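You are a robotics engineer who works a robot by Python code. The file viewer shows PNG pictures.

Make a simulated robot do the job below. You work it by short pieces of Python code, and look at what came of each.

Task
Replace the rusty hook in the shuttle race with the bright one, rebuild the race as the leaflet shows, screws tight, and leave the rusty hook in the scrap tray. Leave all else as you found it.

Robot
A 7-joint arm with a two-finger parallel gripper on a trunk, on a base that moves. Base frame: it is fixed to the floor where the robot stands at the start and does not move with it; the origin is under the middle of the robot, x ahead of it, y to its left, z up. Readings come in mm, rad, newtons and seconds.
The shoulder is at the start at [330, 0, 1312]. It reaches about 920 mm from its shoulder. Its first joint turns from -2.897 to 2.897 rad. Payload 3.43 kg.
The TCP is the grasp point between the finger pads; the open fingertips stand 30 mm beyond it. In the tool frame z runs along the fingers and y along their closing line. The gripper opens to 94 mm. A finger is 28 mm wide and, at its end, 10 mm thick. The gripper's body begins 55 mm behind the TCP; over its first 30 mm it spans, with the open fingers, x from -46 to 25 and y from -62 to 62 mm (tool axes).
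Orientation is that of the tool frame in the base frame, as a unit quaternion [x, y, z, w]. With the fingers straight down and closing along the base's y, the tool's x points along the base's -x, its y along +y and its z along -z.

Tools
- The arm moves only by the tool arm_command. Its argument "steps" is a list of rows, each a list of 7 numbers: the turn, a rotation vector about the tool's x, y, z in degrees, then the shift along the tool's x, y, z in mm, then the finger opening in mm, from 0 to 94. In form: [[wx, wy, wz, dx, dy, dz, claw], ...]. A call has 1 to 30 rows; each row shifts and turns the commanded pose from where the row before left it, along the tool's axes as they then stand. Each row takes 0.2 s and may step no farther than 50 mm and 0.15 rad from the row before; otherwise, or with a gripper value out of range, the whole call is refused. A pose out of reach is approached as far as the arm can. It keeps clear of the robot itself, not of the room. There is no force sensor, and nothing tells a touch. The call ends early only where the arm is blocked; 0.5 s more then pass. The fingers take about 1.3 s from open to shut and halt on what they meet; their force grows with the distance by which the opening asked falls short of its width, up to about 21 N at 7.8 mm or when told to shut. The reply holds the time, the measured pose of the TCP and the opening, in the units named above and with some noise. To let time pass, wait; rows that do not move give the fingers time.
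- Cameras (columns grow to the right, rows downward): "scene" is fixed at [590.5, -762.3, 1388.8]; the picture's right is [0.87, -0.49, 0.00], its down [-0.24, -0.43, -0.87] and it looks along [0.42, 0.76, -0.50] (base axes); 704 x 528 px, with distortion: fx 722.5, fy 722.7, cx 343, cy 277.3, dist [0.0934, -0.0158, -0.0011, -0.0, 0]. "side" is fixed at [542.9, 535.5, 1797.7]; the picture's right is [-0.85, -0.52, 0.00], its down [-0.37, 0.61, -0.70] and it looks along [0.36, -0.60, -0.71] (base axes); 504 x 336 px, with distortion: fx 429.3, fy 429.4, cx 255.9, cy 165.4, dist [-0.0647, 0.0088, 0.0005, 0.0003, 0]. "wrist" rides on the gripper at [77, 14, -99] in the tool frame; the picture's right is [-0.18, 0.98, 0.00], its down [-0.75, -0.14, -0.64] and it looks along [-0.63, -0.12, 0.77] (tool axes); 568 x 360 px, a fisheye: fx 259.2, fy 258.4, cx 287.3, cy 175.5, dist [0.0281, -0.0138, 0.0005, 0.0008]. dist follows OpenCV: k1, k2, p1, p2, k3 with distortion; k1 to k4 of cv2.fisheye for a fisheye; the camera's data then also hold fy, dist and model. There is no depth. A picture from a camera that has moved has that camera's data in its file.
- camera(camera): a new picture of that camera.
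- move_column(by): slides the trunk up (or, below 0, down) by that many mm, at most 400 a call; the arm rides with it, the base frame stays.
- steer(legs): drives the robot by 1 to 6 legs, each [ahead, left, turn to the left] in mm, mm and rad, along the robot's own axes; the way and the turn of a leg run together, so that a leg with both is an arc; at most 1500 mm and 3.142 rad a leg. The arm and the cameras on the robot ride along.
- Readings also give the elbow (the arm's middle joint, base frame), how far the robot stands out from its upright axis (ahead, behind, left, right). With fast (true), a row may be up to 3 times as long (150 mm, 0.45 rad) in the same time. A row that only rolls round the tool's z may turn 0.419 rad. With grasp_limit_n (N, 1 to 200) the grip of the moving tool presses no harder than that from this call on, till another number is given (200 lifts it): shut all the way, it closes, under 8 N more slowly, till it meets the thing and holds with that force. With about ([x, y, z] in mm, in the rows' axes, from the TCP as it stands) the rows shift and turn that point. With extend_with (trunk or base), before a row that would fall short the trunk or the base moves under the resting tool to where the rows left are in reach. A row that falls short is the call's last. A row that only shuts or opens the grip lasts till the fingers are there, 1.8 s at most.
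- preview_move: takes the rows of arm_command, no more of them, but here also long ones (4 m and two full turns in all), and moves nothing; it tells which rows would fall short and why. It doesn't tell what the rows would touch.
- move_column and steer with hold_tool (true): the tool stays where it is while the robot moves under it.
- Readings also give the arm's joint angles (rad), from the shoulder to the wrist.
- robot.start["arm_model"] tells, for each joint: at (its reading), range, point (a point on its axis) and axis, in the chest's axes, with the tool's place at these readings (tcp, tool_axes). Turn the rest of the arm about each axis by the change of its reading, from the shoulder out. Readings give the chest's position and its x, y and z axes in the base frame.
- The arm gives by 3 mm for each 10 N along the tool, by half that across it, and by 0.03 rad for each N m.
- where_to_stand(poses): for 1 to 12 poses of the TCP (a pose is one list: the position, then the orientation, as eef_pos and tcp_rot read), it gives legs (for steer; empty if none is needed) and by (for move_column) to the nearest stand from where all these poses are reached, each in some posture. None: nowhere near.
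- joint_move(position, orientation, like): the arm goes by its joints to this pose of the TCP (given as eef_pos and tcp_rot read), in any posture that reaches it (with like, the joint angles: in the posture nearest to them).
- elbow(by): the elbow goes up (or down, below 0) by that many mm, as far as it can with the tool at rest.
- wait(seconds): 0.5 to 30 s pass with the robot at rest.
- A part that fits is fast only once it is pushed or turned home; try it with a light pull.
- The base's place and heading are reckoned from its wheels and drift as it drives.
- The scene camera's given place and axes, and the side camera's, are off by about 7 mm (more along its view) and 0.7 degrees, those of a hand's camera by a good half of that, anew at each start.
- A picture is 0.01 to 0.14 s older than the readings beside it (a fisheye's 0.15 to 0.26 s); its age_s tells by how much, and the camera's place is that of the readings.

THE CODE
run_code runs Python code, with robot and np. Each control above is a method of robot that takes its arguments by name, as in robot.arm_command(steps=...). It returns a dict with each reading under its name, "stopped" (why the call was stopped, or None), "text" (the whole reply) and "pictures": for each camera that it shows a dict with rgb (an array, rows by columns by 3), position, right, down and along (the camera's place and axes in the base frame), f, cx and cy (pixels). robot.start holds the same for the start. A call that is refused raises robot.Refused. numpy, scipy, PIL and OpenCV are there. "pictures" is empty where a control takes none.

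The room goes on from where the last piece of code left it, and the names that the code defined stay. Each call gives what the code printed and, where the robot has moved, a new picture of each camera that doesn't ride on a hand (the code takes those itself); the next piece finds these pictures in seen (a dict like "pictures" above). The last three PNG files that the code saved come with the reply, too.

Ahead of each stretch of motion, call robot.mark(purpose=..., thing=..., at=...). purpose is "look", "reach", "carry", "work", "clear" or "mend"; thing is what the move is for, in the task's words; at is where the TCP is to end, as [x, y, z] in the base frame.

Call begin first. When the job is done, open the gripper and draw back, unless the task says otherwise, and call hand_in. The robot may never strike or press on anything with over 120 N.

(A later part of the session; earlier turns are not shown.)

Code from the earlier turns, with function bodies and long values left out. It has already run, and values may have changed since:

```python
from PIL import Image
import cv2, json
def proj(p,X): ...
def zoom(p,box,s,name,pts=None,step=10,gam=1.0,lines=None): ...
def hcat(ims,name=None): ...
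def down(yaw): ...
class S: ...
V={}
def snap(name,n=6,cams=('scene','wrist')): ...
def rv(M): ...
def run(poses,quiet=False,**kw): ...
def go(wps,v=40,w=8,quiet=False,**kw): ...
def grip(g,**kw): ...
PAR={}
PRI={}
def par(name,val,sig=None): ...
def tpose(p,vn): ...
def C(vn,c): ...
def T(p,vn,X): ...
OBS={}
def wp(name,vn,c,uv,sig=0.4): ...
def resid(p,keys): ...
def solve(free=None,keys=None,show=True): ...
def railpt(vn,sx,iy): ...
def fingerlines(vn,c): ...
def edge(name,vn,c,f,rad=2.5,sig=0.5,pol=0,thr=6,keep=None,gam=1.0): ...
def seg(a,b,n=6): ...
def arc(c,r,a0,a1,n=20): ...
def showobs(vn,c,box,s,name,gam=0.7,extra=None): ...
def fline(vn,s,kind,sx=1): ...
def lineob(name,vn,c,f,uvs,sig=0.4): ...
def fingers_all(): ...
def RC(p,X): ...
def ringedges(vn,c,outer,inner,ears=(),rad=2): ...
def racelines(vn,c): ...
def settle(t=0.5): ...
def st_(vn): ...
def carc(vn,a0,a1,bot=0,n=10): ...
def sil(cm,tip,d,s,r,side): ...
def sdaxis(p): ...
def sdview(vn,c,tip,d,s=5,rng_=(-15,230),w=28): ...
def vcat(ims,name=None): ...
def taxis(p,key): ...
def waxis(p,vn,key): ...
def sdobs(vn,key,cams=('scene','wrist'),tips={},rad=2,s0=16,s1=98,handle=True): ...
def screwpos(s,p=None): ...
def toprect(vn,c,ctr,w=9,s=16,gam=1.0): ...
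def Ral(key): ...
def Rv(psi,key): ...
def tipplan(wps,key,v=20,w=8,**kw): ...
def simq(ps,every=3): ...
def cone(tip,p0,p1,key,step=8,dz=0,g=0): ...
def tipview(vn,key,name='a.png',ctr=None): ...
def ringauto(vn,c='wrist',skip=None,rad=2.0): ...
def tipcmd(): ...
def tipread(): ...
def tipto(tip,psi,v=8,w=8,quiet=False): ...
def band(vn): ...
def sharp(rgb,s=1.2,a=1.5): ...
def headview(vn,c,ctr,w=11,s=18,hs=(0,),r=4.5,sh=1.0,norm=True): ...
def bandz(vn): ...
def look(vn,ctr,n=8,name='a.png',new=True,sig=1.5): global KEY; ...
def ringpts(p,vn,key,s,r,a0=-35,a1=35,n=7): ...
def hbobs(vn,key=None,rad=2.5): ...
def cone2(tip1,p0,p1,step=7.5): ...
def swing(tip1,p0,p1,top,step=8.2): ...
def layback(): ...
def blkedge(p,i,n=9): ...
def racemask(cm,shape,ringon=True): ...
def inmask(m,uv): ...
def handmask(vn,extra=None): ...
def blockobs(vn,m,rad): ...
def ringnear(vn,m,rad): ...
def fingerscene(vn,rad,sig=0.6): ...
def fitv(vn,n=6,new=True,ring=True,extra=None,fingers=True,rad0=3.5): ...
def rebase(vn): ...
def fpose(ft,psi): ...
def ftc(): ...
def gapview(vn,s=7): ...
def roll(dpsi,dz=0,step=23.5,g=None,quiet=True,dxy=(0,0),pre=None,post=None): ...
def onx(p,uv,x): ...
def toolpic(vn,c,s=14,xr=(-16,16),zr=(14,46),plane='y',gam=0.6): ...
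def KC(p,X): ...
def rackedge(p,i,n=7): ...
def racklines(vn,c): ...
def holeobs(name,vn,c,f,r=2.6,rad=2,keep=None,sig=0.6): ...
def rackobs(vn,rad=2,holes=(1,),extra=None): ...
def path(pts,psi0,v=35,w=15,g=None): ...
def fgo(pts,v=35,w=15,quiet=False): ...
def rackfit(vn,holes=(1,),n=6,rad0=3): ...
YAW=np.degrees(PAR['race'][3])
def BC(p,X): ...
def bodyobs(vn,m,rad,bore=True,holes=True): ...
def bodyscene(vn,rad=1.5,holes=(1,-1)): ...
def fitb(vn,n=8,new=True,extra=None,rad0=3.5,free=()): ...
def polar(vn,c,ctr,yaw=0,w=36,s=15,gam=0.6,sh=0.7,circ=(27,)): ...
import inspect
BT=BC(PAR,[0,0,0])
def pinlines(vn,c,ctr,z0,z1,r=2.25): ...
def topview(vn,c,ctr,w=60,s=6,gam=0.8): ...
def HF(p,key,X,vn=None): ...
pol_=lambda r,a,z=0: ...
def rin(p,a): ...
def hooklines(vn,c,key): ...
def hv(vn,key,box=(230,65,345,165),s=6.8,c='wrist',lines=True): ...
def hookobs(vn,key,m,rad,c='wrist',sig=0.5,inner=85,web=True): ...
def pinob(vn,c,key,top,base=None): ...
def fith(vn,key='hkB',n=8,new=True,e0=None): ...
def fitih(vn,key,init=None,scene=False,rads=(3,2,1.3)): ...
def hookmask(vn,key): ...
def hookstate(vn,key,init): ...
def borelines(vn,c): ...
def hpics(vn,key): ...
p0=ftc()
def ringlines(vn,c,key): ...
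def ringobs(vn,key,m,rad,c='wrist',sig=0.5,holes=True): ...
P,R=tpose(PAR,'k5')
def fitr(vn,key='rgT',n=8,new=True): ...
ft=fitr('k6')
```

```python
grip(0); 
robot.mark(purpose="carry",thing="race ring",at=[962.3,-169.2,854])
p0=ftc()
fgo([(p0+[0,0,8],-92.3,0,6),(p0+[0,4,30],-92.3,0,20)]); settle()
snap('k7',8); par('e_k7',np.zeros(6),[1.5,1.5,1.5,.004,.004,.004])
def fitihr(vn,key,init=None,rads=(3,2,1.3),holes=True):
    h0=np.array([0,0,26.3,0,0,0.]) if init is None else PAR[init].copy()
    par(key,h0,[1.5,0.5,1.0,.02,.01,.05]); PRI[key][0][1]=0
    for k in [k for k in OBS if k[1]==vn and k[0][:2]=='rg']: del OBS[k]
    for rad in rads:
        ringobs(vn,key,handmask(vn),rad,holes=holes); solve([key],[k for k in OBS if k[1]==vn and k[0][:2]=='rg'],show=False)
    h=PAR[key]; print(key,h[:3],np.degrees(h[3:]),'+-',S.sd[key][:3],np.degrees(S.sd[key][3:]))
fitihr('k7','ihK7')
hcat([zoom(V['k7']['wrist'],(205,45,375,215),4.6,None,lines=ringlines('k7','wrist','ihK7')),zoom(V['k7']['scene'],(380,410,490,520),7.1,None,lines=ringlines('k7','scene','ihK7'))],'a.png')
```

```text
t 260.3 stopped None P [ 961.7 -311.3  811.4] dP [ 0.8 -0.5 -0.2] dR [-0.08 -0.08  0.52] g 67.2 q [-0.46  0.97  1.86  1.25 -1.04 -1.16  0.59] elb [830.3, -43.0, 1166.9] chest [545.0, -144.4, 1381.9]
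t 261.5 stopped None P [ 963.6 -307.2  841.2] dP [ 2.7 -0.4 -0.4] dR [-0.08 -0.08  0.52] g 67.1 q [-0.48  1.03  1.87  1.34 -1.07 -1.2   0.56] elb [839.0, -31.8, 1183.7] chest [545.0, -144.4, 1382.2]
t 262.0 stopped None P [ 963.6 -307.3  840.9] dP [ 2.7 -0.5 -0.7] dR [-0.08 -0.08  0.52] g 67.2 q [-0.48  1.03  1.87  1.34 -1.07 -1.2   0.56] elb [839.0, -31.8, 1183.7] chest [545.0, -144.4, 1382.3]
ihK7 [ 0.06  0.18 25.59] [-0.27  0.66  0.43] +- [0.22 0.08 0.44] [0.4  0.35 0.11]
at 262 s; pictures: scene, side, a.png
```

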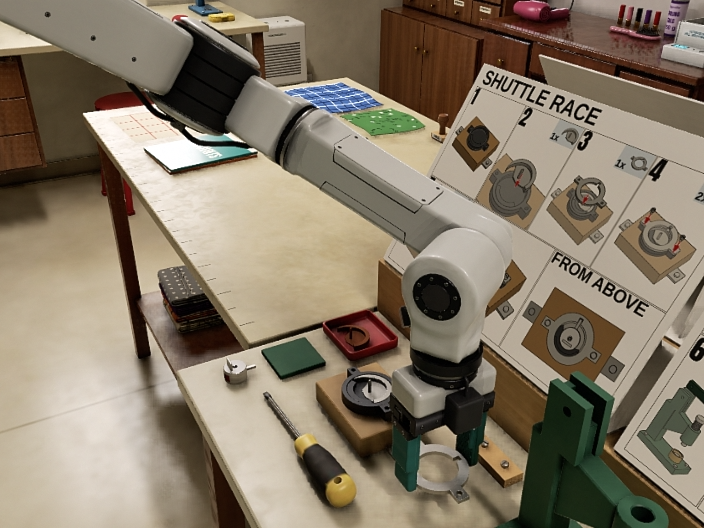

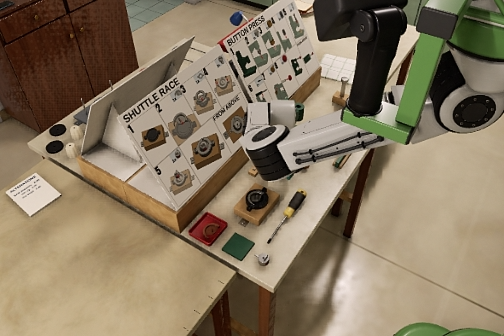

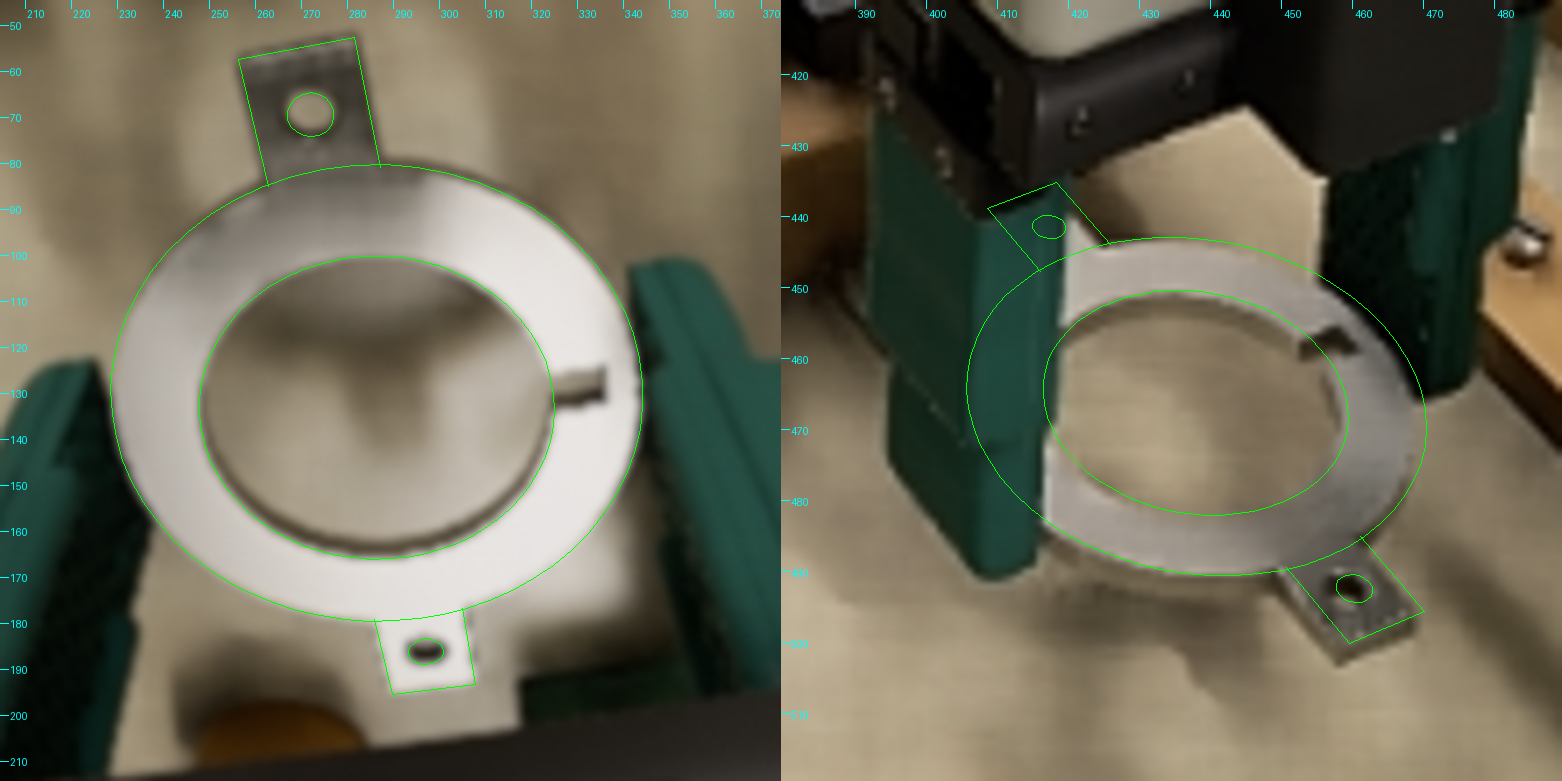

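```python
BY=np.degrees(PAR['race'][3]+PAR['body'][6]); print(BY)
ps_=-90+BY
fgo([([961,-290,845],ps_,0,25),([962.3,-185,853],ps_,0,30),([962.3,-168.6,846],ps_,0,15),([962.3,-168.6,829],ps_,0,8)]); settle()
def ringmask(vn,key):
    cm=C(vn,'wrist'); m=np.zeros((360,568),np.uint8); a=np.arange(0,360,10.)
    for X in (np.r_[pol_(34.3,a,0.3),pol_(34.3,a,-4.8)],np.array([[x,y,z] for x in(-7,7) for y in(-49,49) for z in(0.3,-4.8)])):
        cv2.fillConvexPoly(m,cv2.convexHull(proj(cm,HF(PAR,key,X,vn)).round().astype(np.int32)),1)
    return cv2.dilate(m,np.ones((3,3),np.uint8))
def ringstate(vn,key,init,holes=True):
    snap(vn,8); par('e_'+vn,np.zeros(6),[1.5,1.5,1.5,.004,.004,.004]); fitihr(vn,key,init,holes=holes)
    fitb(vn,new=False,extra=ringmask(vn,key))
    O=HF(PAR,key,[[0,0,0]],vn)[0]; ex=HF(PAR,key,[[1,0,0]],vn)[0]-O; ez=HF(PAR,key,[[0,0,1]],vn)[0]-O
    print('ring centre rel body top',O-BT,'yaw',np.degrees(np.arctan2(ex[1],ex[0]))-BY,'tilt',np.degrees(ez[:2]))
    for s in(1,-1): print(' hole',s,HF(PAR,key,[[0,s*40.48,0]],vn)[0]-BC(PAR,[0,s*40.48,0]))
    return O
def bodylines(vn,c):
    L=[pol_(33.6,np.arange(0,361,6.))]
    for s in(1,-1): L+=[pol_(2.45,np.arange(0,361,20.))+[0,s*40.44,0],np.array([[-6,s*33,0],[-6,s*48,0],[6,s*48,0],[6,s*33,0]])]
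    return [proj(C(vn,c),BC(PAR,l)) for l in L]
def rpics(vn,key):
    for nm,ln in(('a.png',True),('b.png',False)):
        hcat([zoom({'rgb':sharp(V[vn]['wrist']['rgb'],1.3,0.6)},(205,40,375,210),4.7,None,gam=0.6,lines=ringlines(vn,'wrist',key)+bodylines(vn,'wrist') if ln else None),zoom({'rgb':sharp(V[vn]['scene']['rgb'],1.3,0.6)},(328,345,412,429),9.4,None,gam=0.6,lines=ringlines(vn,'scene',key)+bodylines(vn,'scene') if ln else None)],nm)
O=ringstate('k8','ihK8','ihK7'); rpics('k8','ihK8')
```

```text
-1.782204260909429
t 264.3 stopped None P [ 962.1 -169.7  858.5] dP [-0.2 -1.1 -0.5] dR [0.08 0.08 0.65] g 67.2 q [-0.84  1.12  1.98  1.5  -1.11 -1.17  0.73] elb [794.9, 76.6, 1207.6] chest [545.1, -144.3, 1381.8]
t 264.8 stopped None P [ 963.5 -168.5  858.2] dP [ 1.2  0.1 -0.8] dR [0.   0.   0.65] g 67.2 q [-0.83  1.12  1.98  1.5  -1.11 -1.17  0.74] elb [794.9, 76.6, 1207.6] chest [545.0, -144.3, 1381.9]
ihK8 [-0.09  0.2  25.73] [0.05 0.79 0.37] +- [0.21 0.08 0.41] [0.42 0.33 0.1 ]
k8 fingertip [ 962.62 -169.22  829.18] +- [0.21 0.31 0.26] | true-cmd [ 0.32 -0.62  0.18] [ 0.24 -0.26  0.41]
ring centre rel body top [ 0.49 -0.09 10.38] yaw 0.04326972661949435 tilt [-0.23 -1.04]
 hole 1 [ 0.45 -0.09 11.12]
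 hole -1 [ 0.52 -0.08  9.64]
at 265 s; pictures: scene, side, a.png, b.png
```

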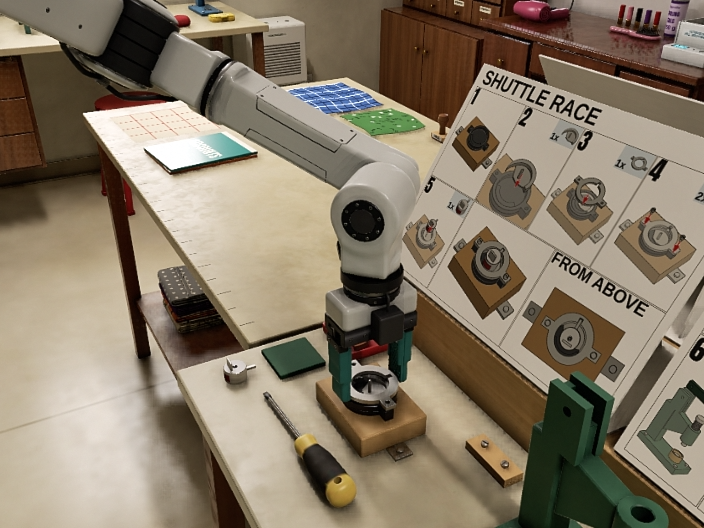

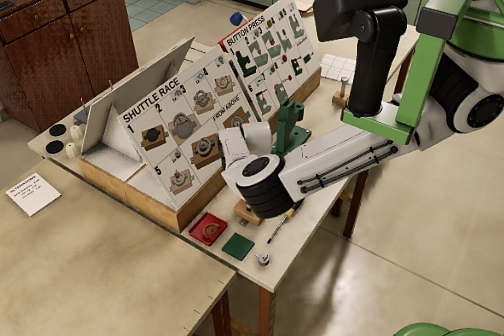

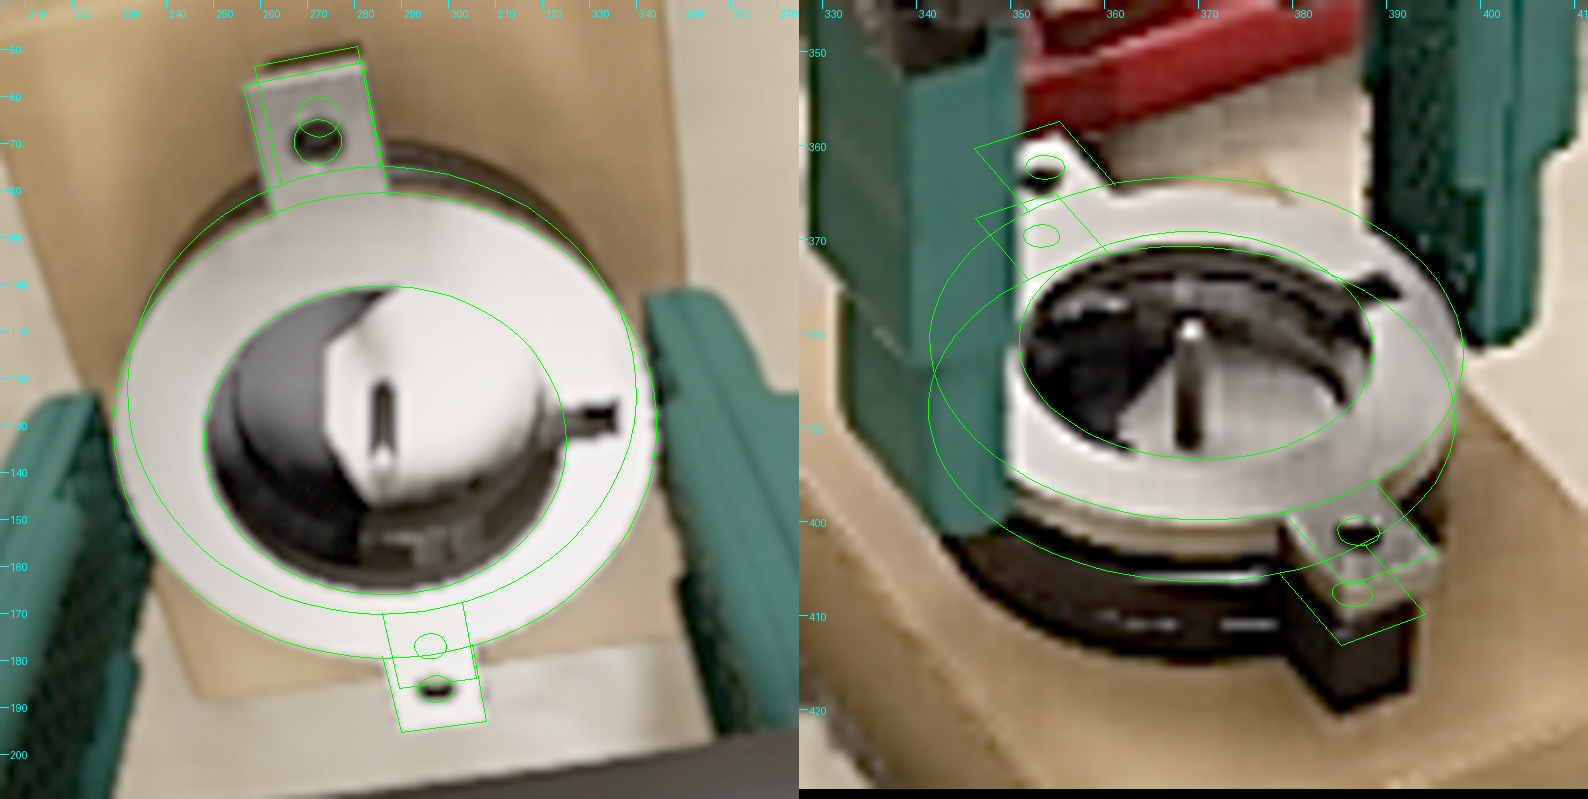

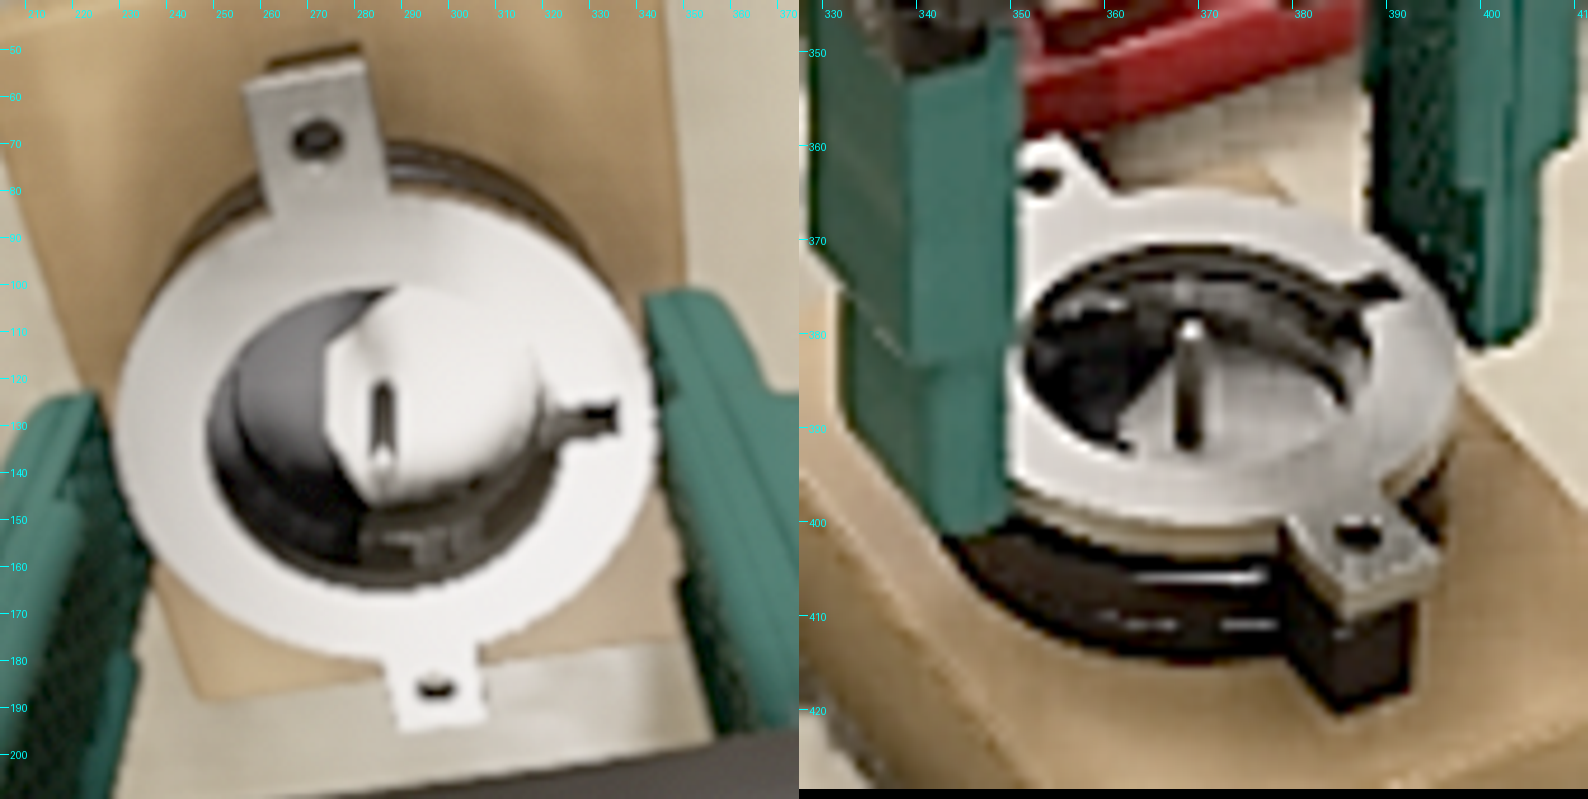

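```python
def fingermask_scene(vn):
    cm=C(vn,'scene'); g=V[vn]['g']/2; m=np.zeros((528,704),np.uint8)
    for s in(1,-1):
        for X in([[x,s*y,z] for x in(-14,14) for y in(g,g+10) for z in(30,8)],[[x,s*y,z] for x in(-15,15) for y in(g,g+16) for z in(10,-55)]): cv2.fillConvexPoly(m,cv2.convexHull(proj(cm,T(PAR,vn,X)).round().astype(np.int32)),1)
    return cv2.dilate(m,np.ones((3,3),np.uint8))
def ringjoint(vn,key):
    for rad in(1.8,1.3):
        ringobs(vn,key,handmask(vn),rad); ringobs(vn,key,fingermask_scene(vn),rad,'scene',sig=0.5)
        solve([key,'e_'+vn],[k for k in OBS if k[1]==vn],show=False)
    O=HF(PAR,key,[[0,0,0]],vn)[0]; ex=HF(PAR,key,[[1,0,0]],vn)[0]-O; ez=HF(PAR,key,[[0,0,1]],vn)[0]-O
    print('JOINT ih',PAR[key][:3],np.degrees(PAR[key][3:]),'ring centre rel',O-BT,'yaw',np.degrees(np.arctan2(ex[1],ex[0]))-BY,'tilt',np.degrees(ez[:2]))
    for s in(1,-1): print(' hole',s,HF(PAR,key,[[0,s*40.48,0]],vn)[0]-BC(PAR,[0,s*40.48,0]))
    return O
O=ringjoint('k8','ihK8')
d=BT+[0.1,0.15,5.7]-O; print(d)
go([(S.Pc+[0.6*d[0],0.6*d[1],d[2]],None,0,2.5)]); settle()
ringstate('k9','ihK9','ihK8'); O=ringjoint('k9','ihK9'); rpics('k9','ihK9')
```

```text
JOINT ih [-0.48  0.1  26.58] [0.15 0.14 0.28] ring centre rel [ 0.37 -0.46  9.33] yaw 0.16736565882697696 tilt [-0.07 -0.25]
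 hole 1 [ 0.26 -0.46  9.51]
 hole -1 [ 0.49 -0.46  9.15]
[-0.27  0.61 -3.63]
t 265.8 stopped None P [ 961.3 -169.8  855.4] dP [-0.84 -1.57  0.03] dR [0.   0.   0.65] g 67.2 q [-0.84  1.11  1.99  1.49 -1.11 -1.16  0.74] elb [790.1, 73.6, 1206.7] chest [545.0, -144.3, 1381.9]
t 266.3 stopped None P [ 961.3 -169.6  855.4] dP [-0.84 -1.37  0.03] dR [0.   0.   0.65] g 67.2 q [-0.84  1.11  1.99  1.49 -1.11 -1.16  0.74] elb [790.1, 73.6, 1206.7] chest [545.0, -144.3, 1381.9]
ihK9 [-0.21  0.2  25.9 ] [0.03 0.71 0.39] +- [0.21 0.08 0.43] [0.41 0.34 0.1 ]
k9 fingertip [ 961.53 -168.69  825.2 ] +- [0.21 0.31 0.25] | true-cmd [-0.61 -0.46 -0.17] [ 0.26 -0.29  0.37]
ring centre rel body top [-0.61  0.32  6.24] yaw -0.014047457741310998 tilt [-0.27 -0.97]
 hole 1 [-0.61  0.31  6.93]
 hole -1 [-0.62  0.33  5.55]
JOINT ih [-0.59  0.09 26.73] [0.08 0.08 0.3 ] ring centre rel [-0.76 -0.01  5.21] yaw 0.10574709483471167 tilt [-0.19 -0.21]
 hole 1 [-0.83 -0.01  5.36]
 hole -1 [-0.68 -0.02  5.06]
at 266 s; pictures: scene, side, a.png, b.png
```

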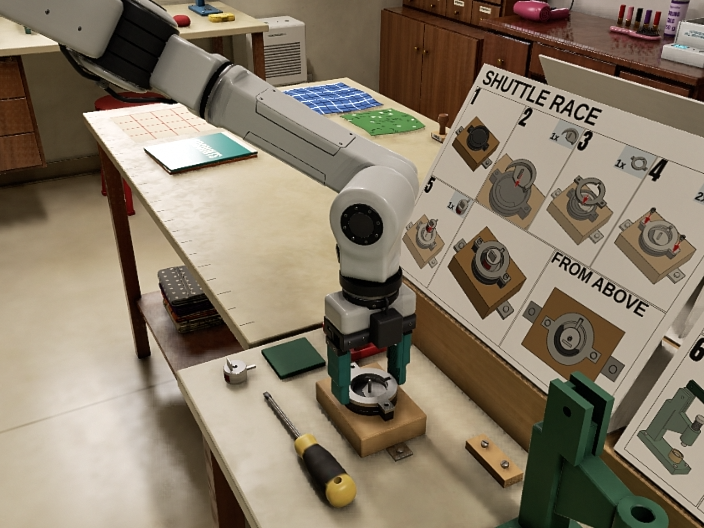

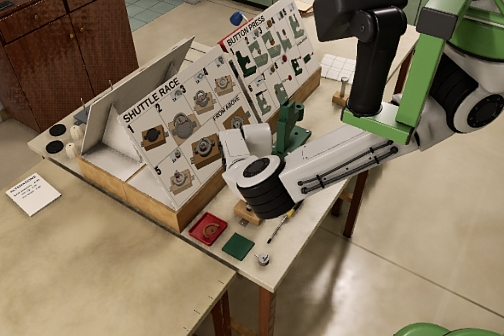

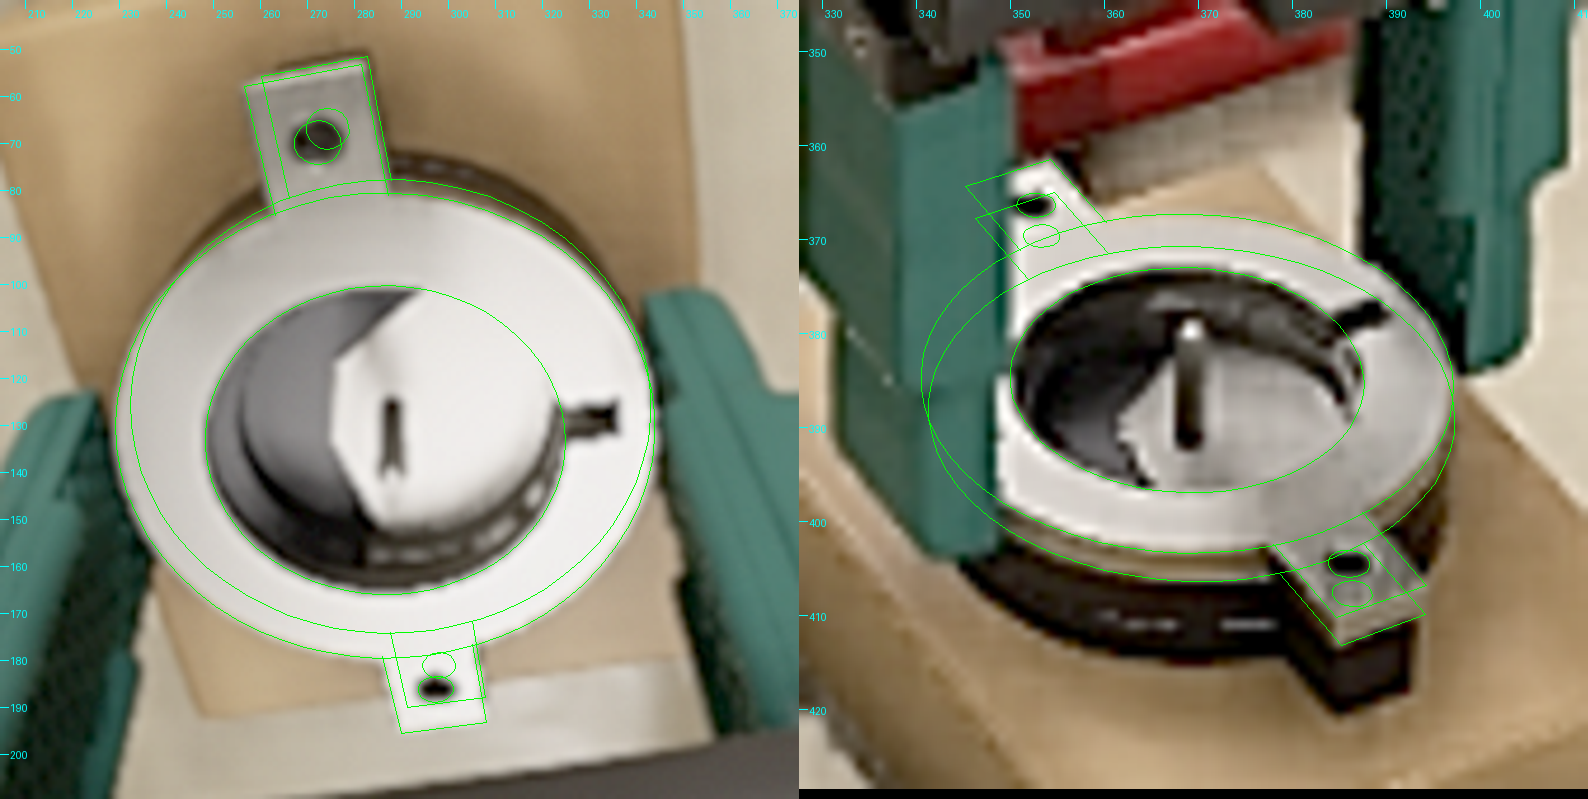

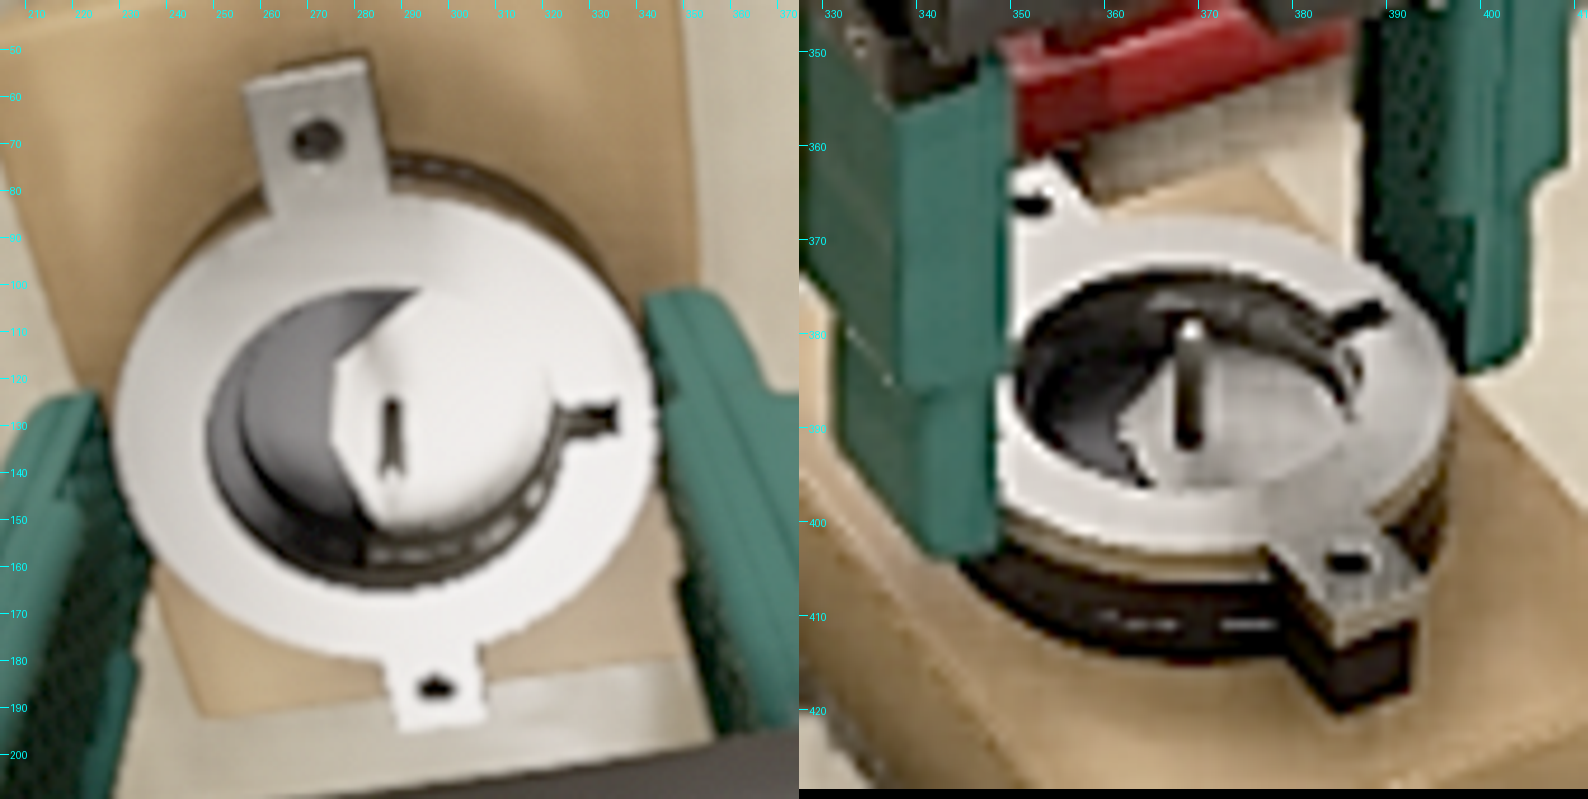

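```python
go([(S.Pc+[0.55,0.1,-0.3],None,0,1.5),(S.Pc+[0.55,0.1,-1.6],None,0,1.5)]); settle()
ringstate('k10','ihK10','ihK9'); O=ringjoint('k10','ihK10'); rpics('k10','ihK10')
```

```text
t 266.9 stopped None P [ 962.4 -169.2  854.5] dP [-0.29 -1.07  0.73] dR [0.08 0.08 0.65] g 67.2 q [-0.83  1.11  1.98  1.48 -1.11 -1.16  0.74] elb [792.2, 71.1, 1202.0] chest [544.9, -144.3, 1382.0]
t 267.4 stopped None P [ 962.5 -169.2  854.5] dP [-0.19 -1.07  0.73] dR [0.   0.16 0.65] g 67.2 q [-0.83  1.11  1.98  1.48 -1.11 -1.16  0.74] elb [792.2, 71.1, 1202.0] chest [544.9, -144.3, 1381.9]
ihK10 [-0.23  0.19 26.  ] [0.11 0.63 0.34] +- [0.22 0.08 0.44] [0.42 0.35 0.1 ]
k10 fingertip [ 962.67 -168.82  825.12] +- [0.21 0.31 0.25] | true-cmd [-0.02 -0.68  1.35] [ 0.2  -0.17  0.39]
ring centre rel body top [0.52 0.18 6.06] yaw 0.0449421733505051 tilt [-0.07 -0.83]
 hole 1 [0.49 0.18 6.65]
 hole -1 [0.56 0.18 5.47]
JOINT ih [-0.56  0.09 26.67] [0.14 0.18 0.29] ring centre rel [ 0.38 -0.19  5.23] yaw 0.09099482768956357 tilt [-0.01 -0.35]
 hole 1 [ 0.31 -0.19  5.47]
 hole -1 [ 0.44 -0.19  4.98]
at 267 s; pictures: scene, side, a.png, b.png
```

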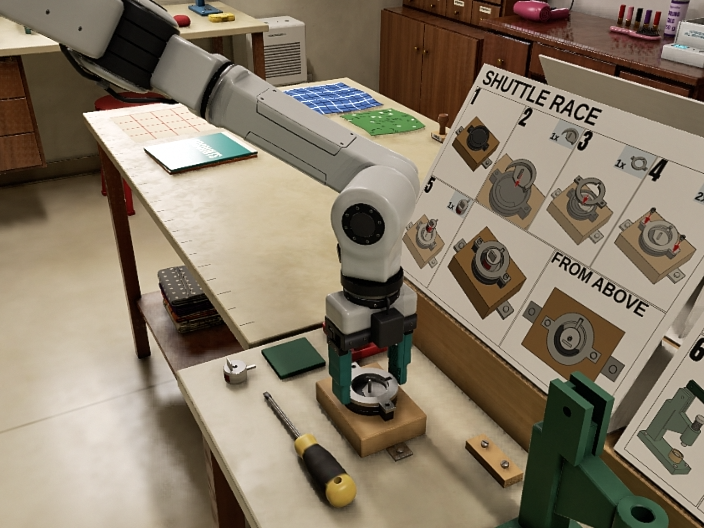

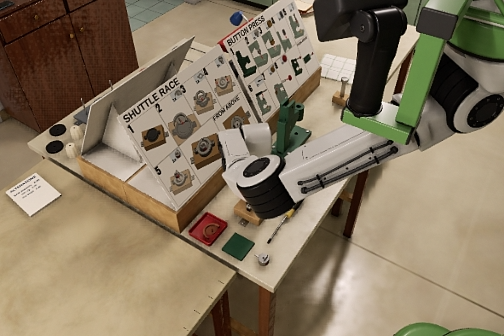

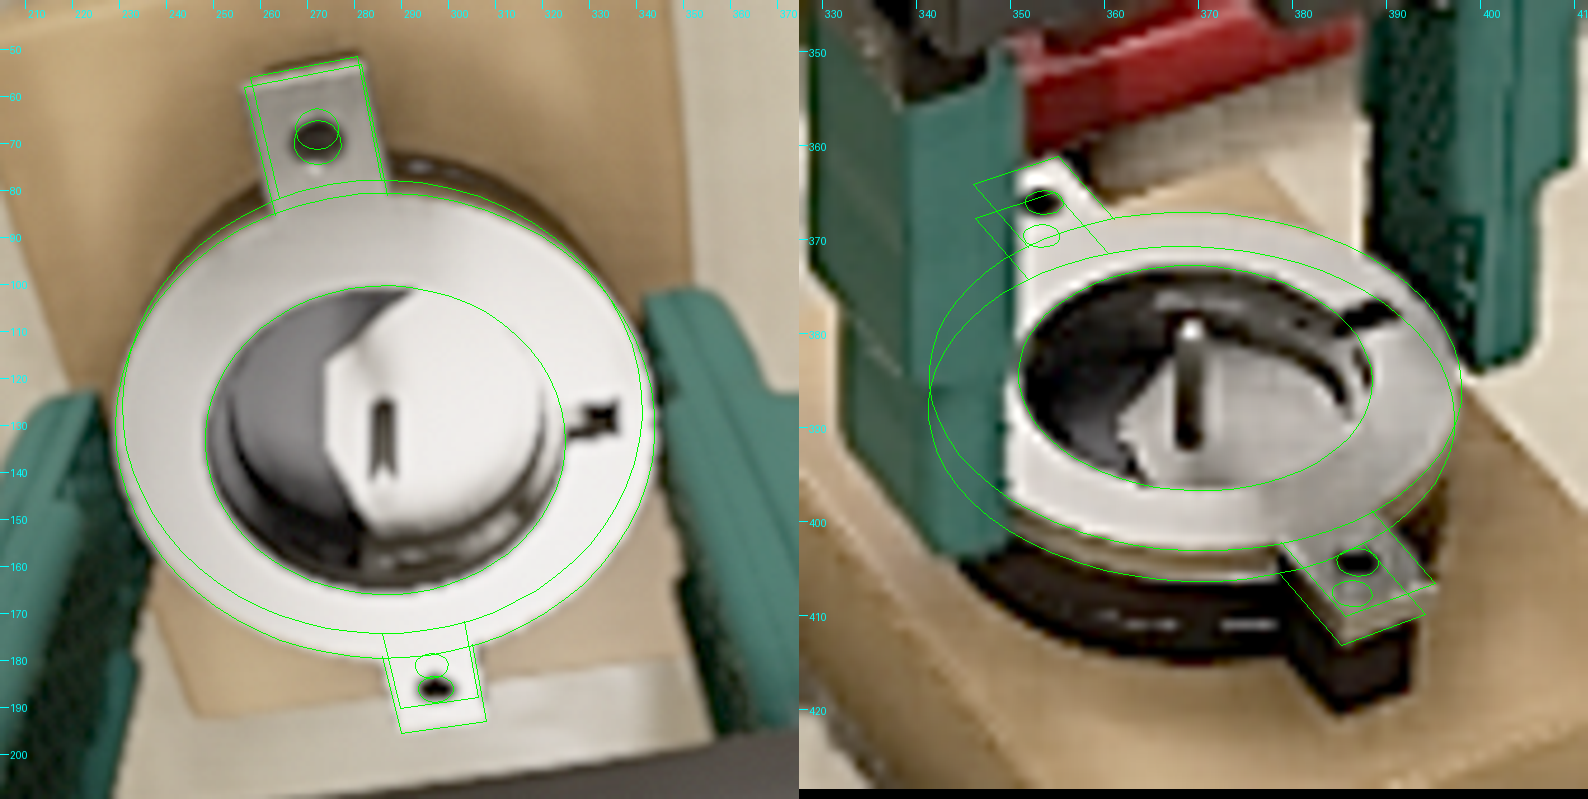

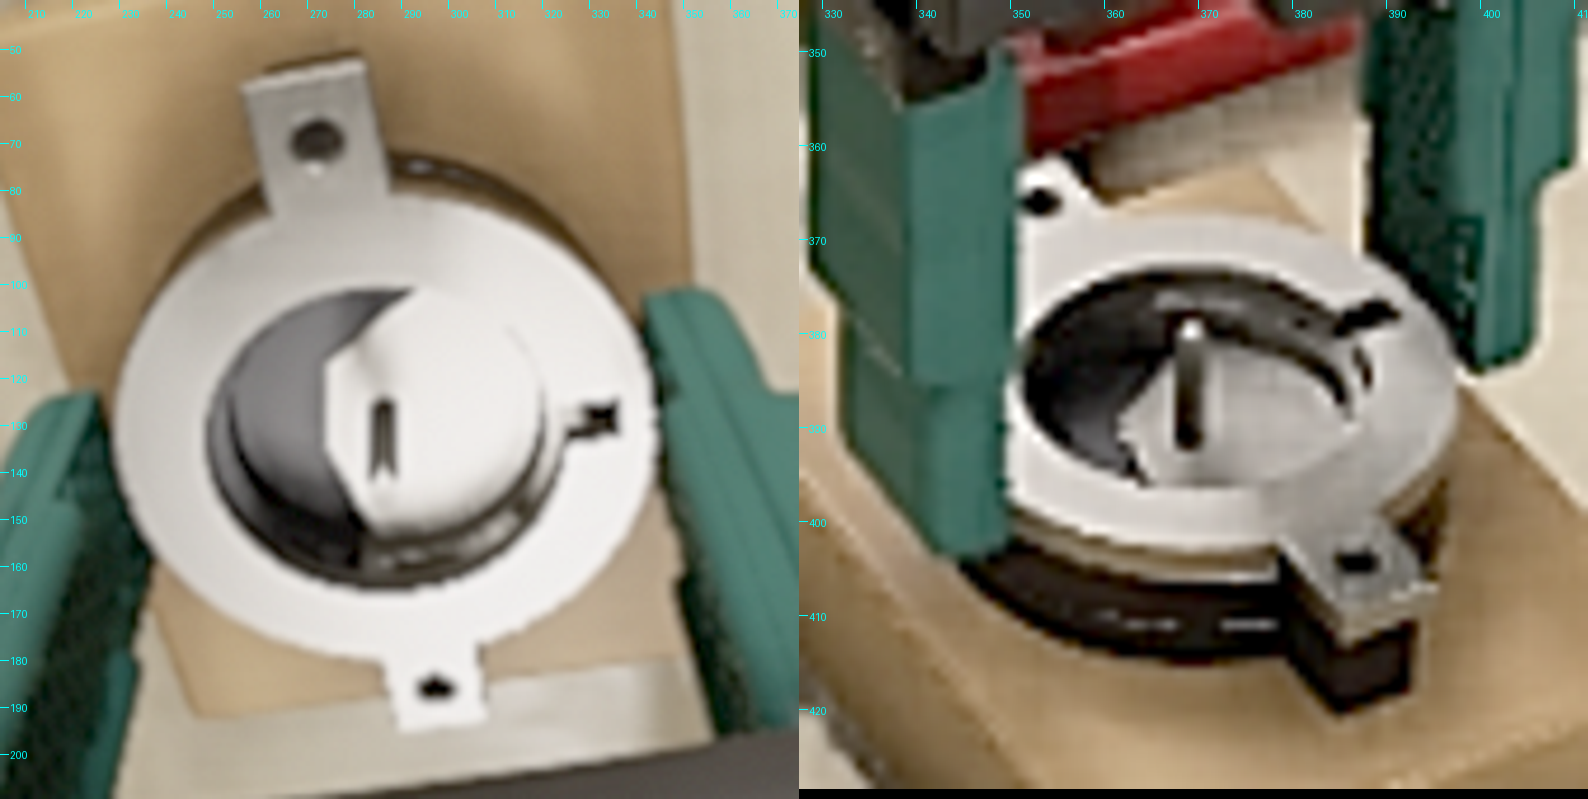

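```python
for k in ['k1','k2','k3','k4']: print(k,V[k]['g'],V[k]['P'],V[k]['Pc'])
import copy
def ringworld(vn,key,wrist=True,scenevn=None):
    par(key,list(BT+[0,0,4.8])+[0,0,np.radians(BY)],[2,2,2,.01,.01,.05])
    for k in [k for k in OBS if k[1] in(vn,scenevn) and k[0][:2]=='rg']: del OBS[k]
    for rad in(2.2,1.6,1.3):
        if wrist: ringobs(vn,key,handmask(vn),rad)
        ringobs(vn,key,fingermask_scene(vn),rad,'scene')
        solve([key],[k for k in OBS if k[1]==vn and k[0][:2]=='rg'],show=False)
    print(vn,key,PAR[key][:3]-BT,np.degrees(PAR[key][3:])-[0,0,BY],S.sd[key][:3])
for k in ['k1','k2']:
    try:
        par('tmpR',list(BT+[0,0,4.8])+[0,0,np.radians(BY)]); fitb(k,new=False,extra=ringmask(k,'tmpR')); ringworld(k,'rw_'+k)
    except Exception as e: print(k,e)
ringworld('k10','rw_k10')
hcat([zoom({'rgb':sharp(V[vn]['scene']['rgb'],1.3,0.6)},(338,355,402,425),12,None,gam=0.6) for vn in('k2','k10')],'a.png')
hcat([zoom({'rgb':sharp(V[vn]['wrist']['rgb'],1.3,0.6)},(215,40,355,205),5.5,None,gam=0.6) for vn in('k2','k10')],'b.png')
```

```text
k1 79.8 [ 962.9 -169.7  869.7] [ 962.41 -168.97  866.82]
k2 78.4 [ 963.2 -171.6  851.8] [ 962.41 -168.97  854.12]
k3 67.6 [ 963.8 -169.4  879.8] [ 962.41 -167.97  880.82]
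k4 67.6 [ 961.4 -313.1  813.1] [ 960.  -310.   814.3]
k1 fingertip [ 962.44 -170.01  840.18] +- [0.2  0.3  0.24] | true-cmd [ 0.03 -1.04  3.35] [-0.1   0.06  0.21]
k1 rw_k1 [ 0.32 -0.72  5.19] [ 0.24 -0.07 -0.44] [0.05 0.06 0.09]
k2 fingertip [ 962.67 -171.1   823.57] +- [0.19 0.28 0.23] | true-cmd [ 0.26 -2.13 -0.55] [0.07 0.17 0.26]
k2 rw_k2 [ 0.36 -0.74  5.2 ] [ 0.32 -0.23 -0.47] [0.05 0.06 0.09]
k10 rw_k10 [ 0.38 -0.19  5.23] [ 0.33 -0.02  0.09] [0.06 0.06 0.1 ]
at 267 s; pictures: a.png, b.png
```

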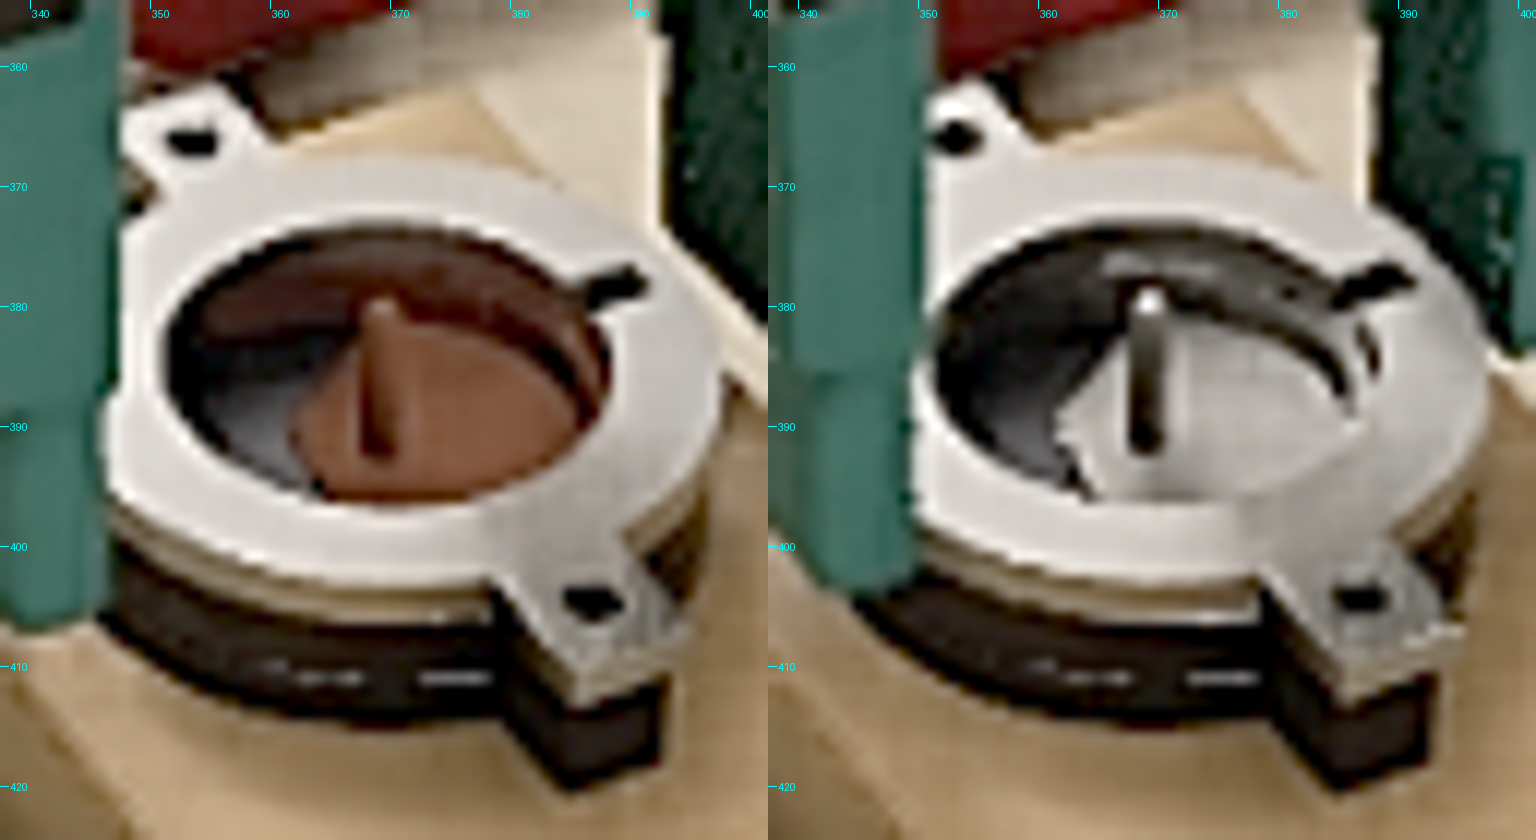

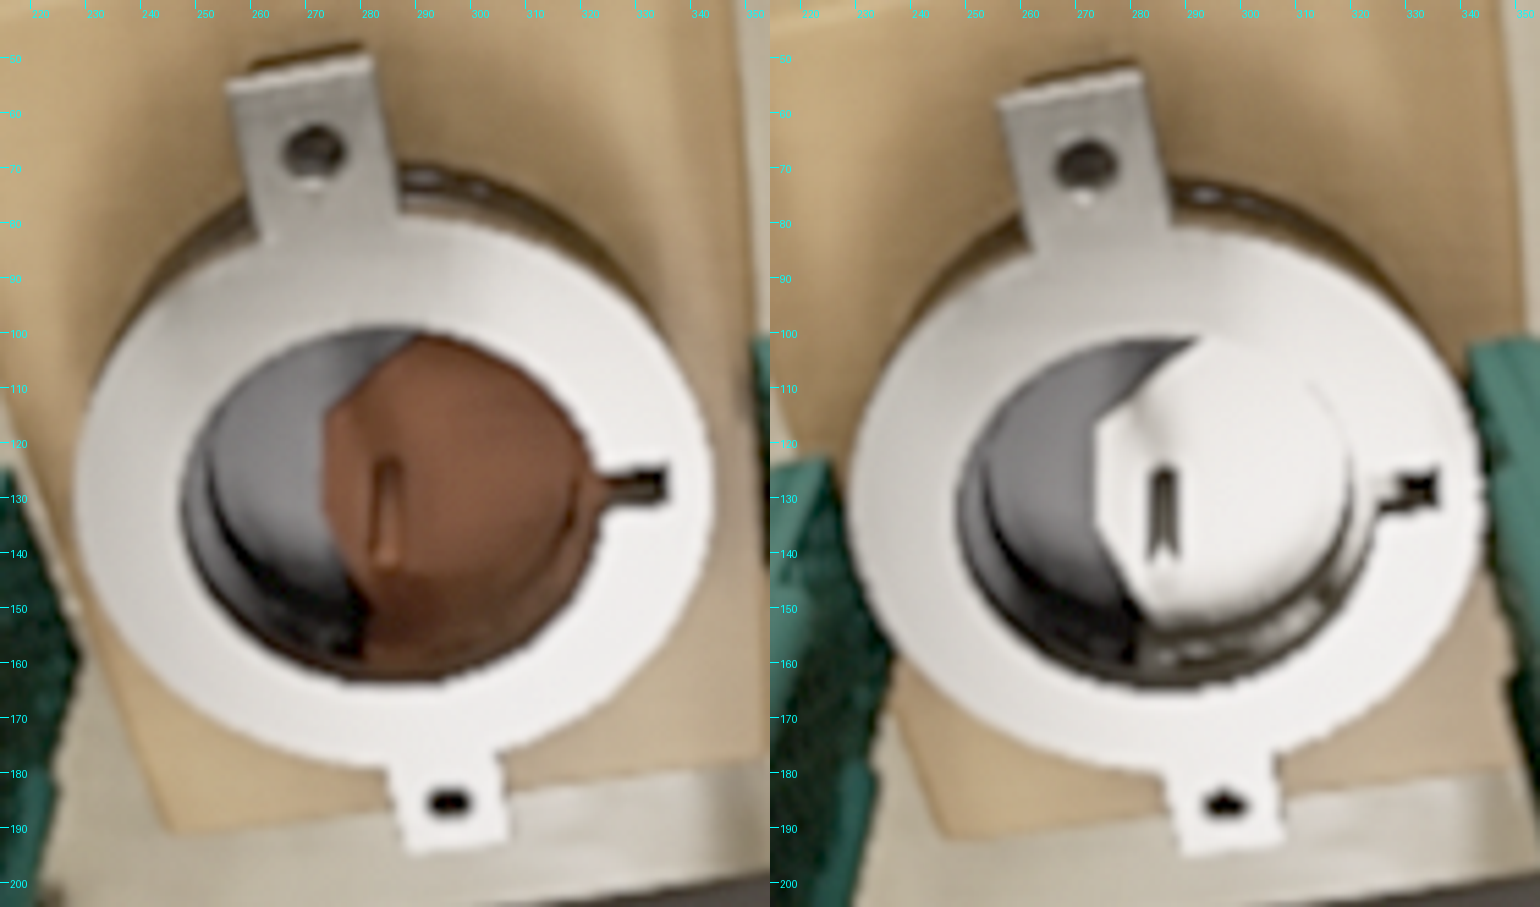

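```python
def ringscene(vn,key,holes=True,mask=True):
    par(key,list(BT+[0.3,0,5.2])+[0,0,np.radians(BY)],[2,2,.01,.0001,.0001,.05])
    for k in [k for k in OBS if k[1]==vn and k[0][:2]=='rg']: del OBS[k]
    for rad in(2.0,1.5,1.2):
        ringobs(vn,key,fingermask_scene(vn) if mask else None,rad,'scene',holes=holes)
        solve([key],[k for k in OBS if k[1]==vn and k[0][:2]=='rg' and k[2]=='scene'],show=False)
    print(vn,PAR[key][:3]-BT,(np.degrees(PAR[key][5])-BY).round(2),S.sd[key][:2],np.degrees(S.sd[key][5]).round(2))
for vn in ['s1','s5','s6','s7','s8','s9']:
    ringscene(vn,'tmpR',holes=False,mask=False)
for vn in ['r6','r7','r8']: ringscene(vn,'tmpR',holes=False,mask=False)
for vn in ['k1','k2','k10']: ringscene(vn,'tmpR',holes=False)
ringscene('s6','tmpR',holes=False,mask=False)
hcat([showobs('s6','scene',(338,355,402,425),12,None),zoom({'rgb':sharp(V['k10']['scene']['rgb'],1.3,0.6)},(338,355,402,425),12,None,gam=0.6,lines=ringlines('s6','scene','tmpR'))],'a.png')
```

```text
s1 [0.38 0.04 5.2 ] -0.11 [0.22 0.22] 0.46
s5 [-0.02  0.1   5.2 ] 0.02 [0.14 0.17] 0.43
s6 [-0.    0.07  5.2 ] 0.37 [0.14 0.17] 0.41
s7 [ 0.07 -0.43  5.2 ] -0.18 [0.18 0.21] 0.5
s8 [-0.1   0.08  5.2 ] -0.22 [0.17 0.18] 0.51
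s9 [-0.14  0.06  5.2 ] -0.45 [0.17 0.18] 0.55
r6 [ 0.36 -0.47  5.2 ] -0.25 [0.13 0.17] 0.41
r7 [ 0.35 -0.49  5.2 ] -0.21 [0.13 0.17] 0.41
r8 [ 0.35 -0.49  5.2 ] -0.22 [0.13 0.17] 0.41
k1 [ 0.37 -0.54  5.2 ] -0.41 [0.14 0.18] 0.41
k2 [ 0.3  -0.48  5.2 ] -0.59 [0.15 0.19] 0.41
k10 [ 0.37 -0.14  5.2 ] -0.02 [0.18 0.21] 0.41
s6 [-0.    0.07  5.2 ] 0.37 [0.14 0.17] 0.41
at 267 s; pictures: a.png
```

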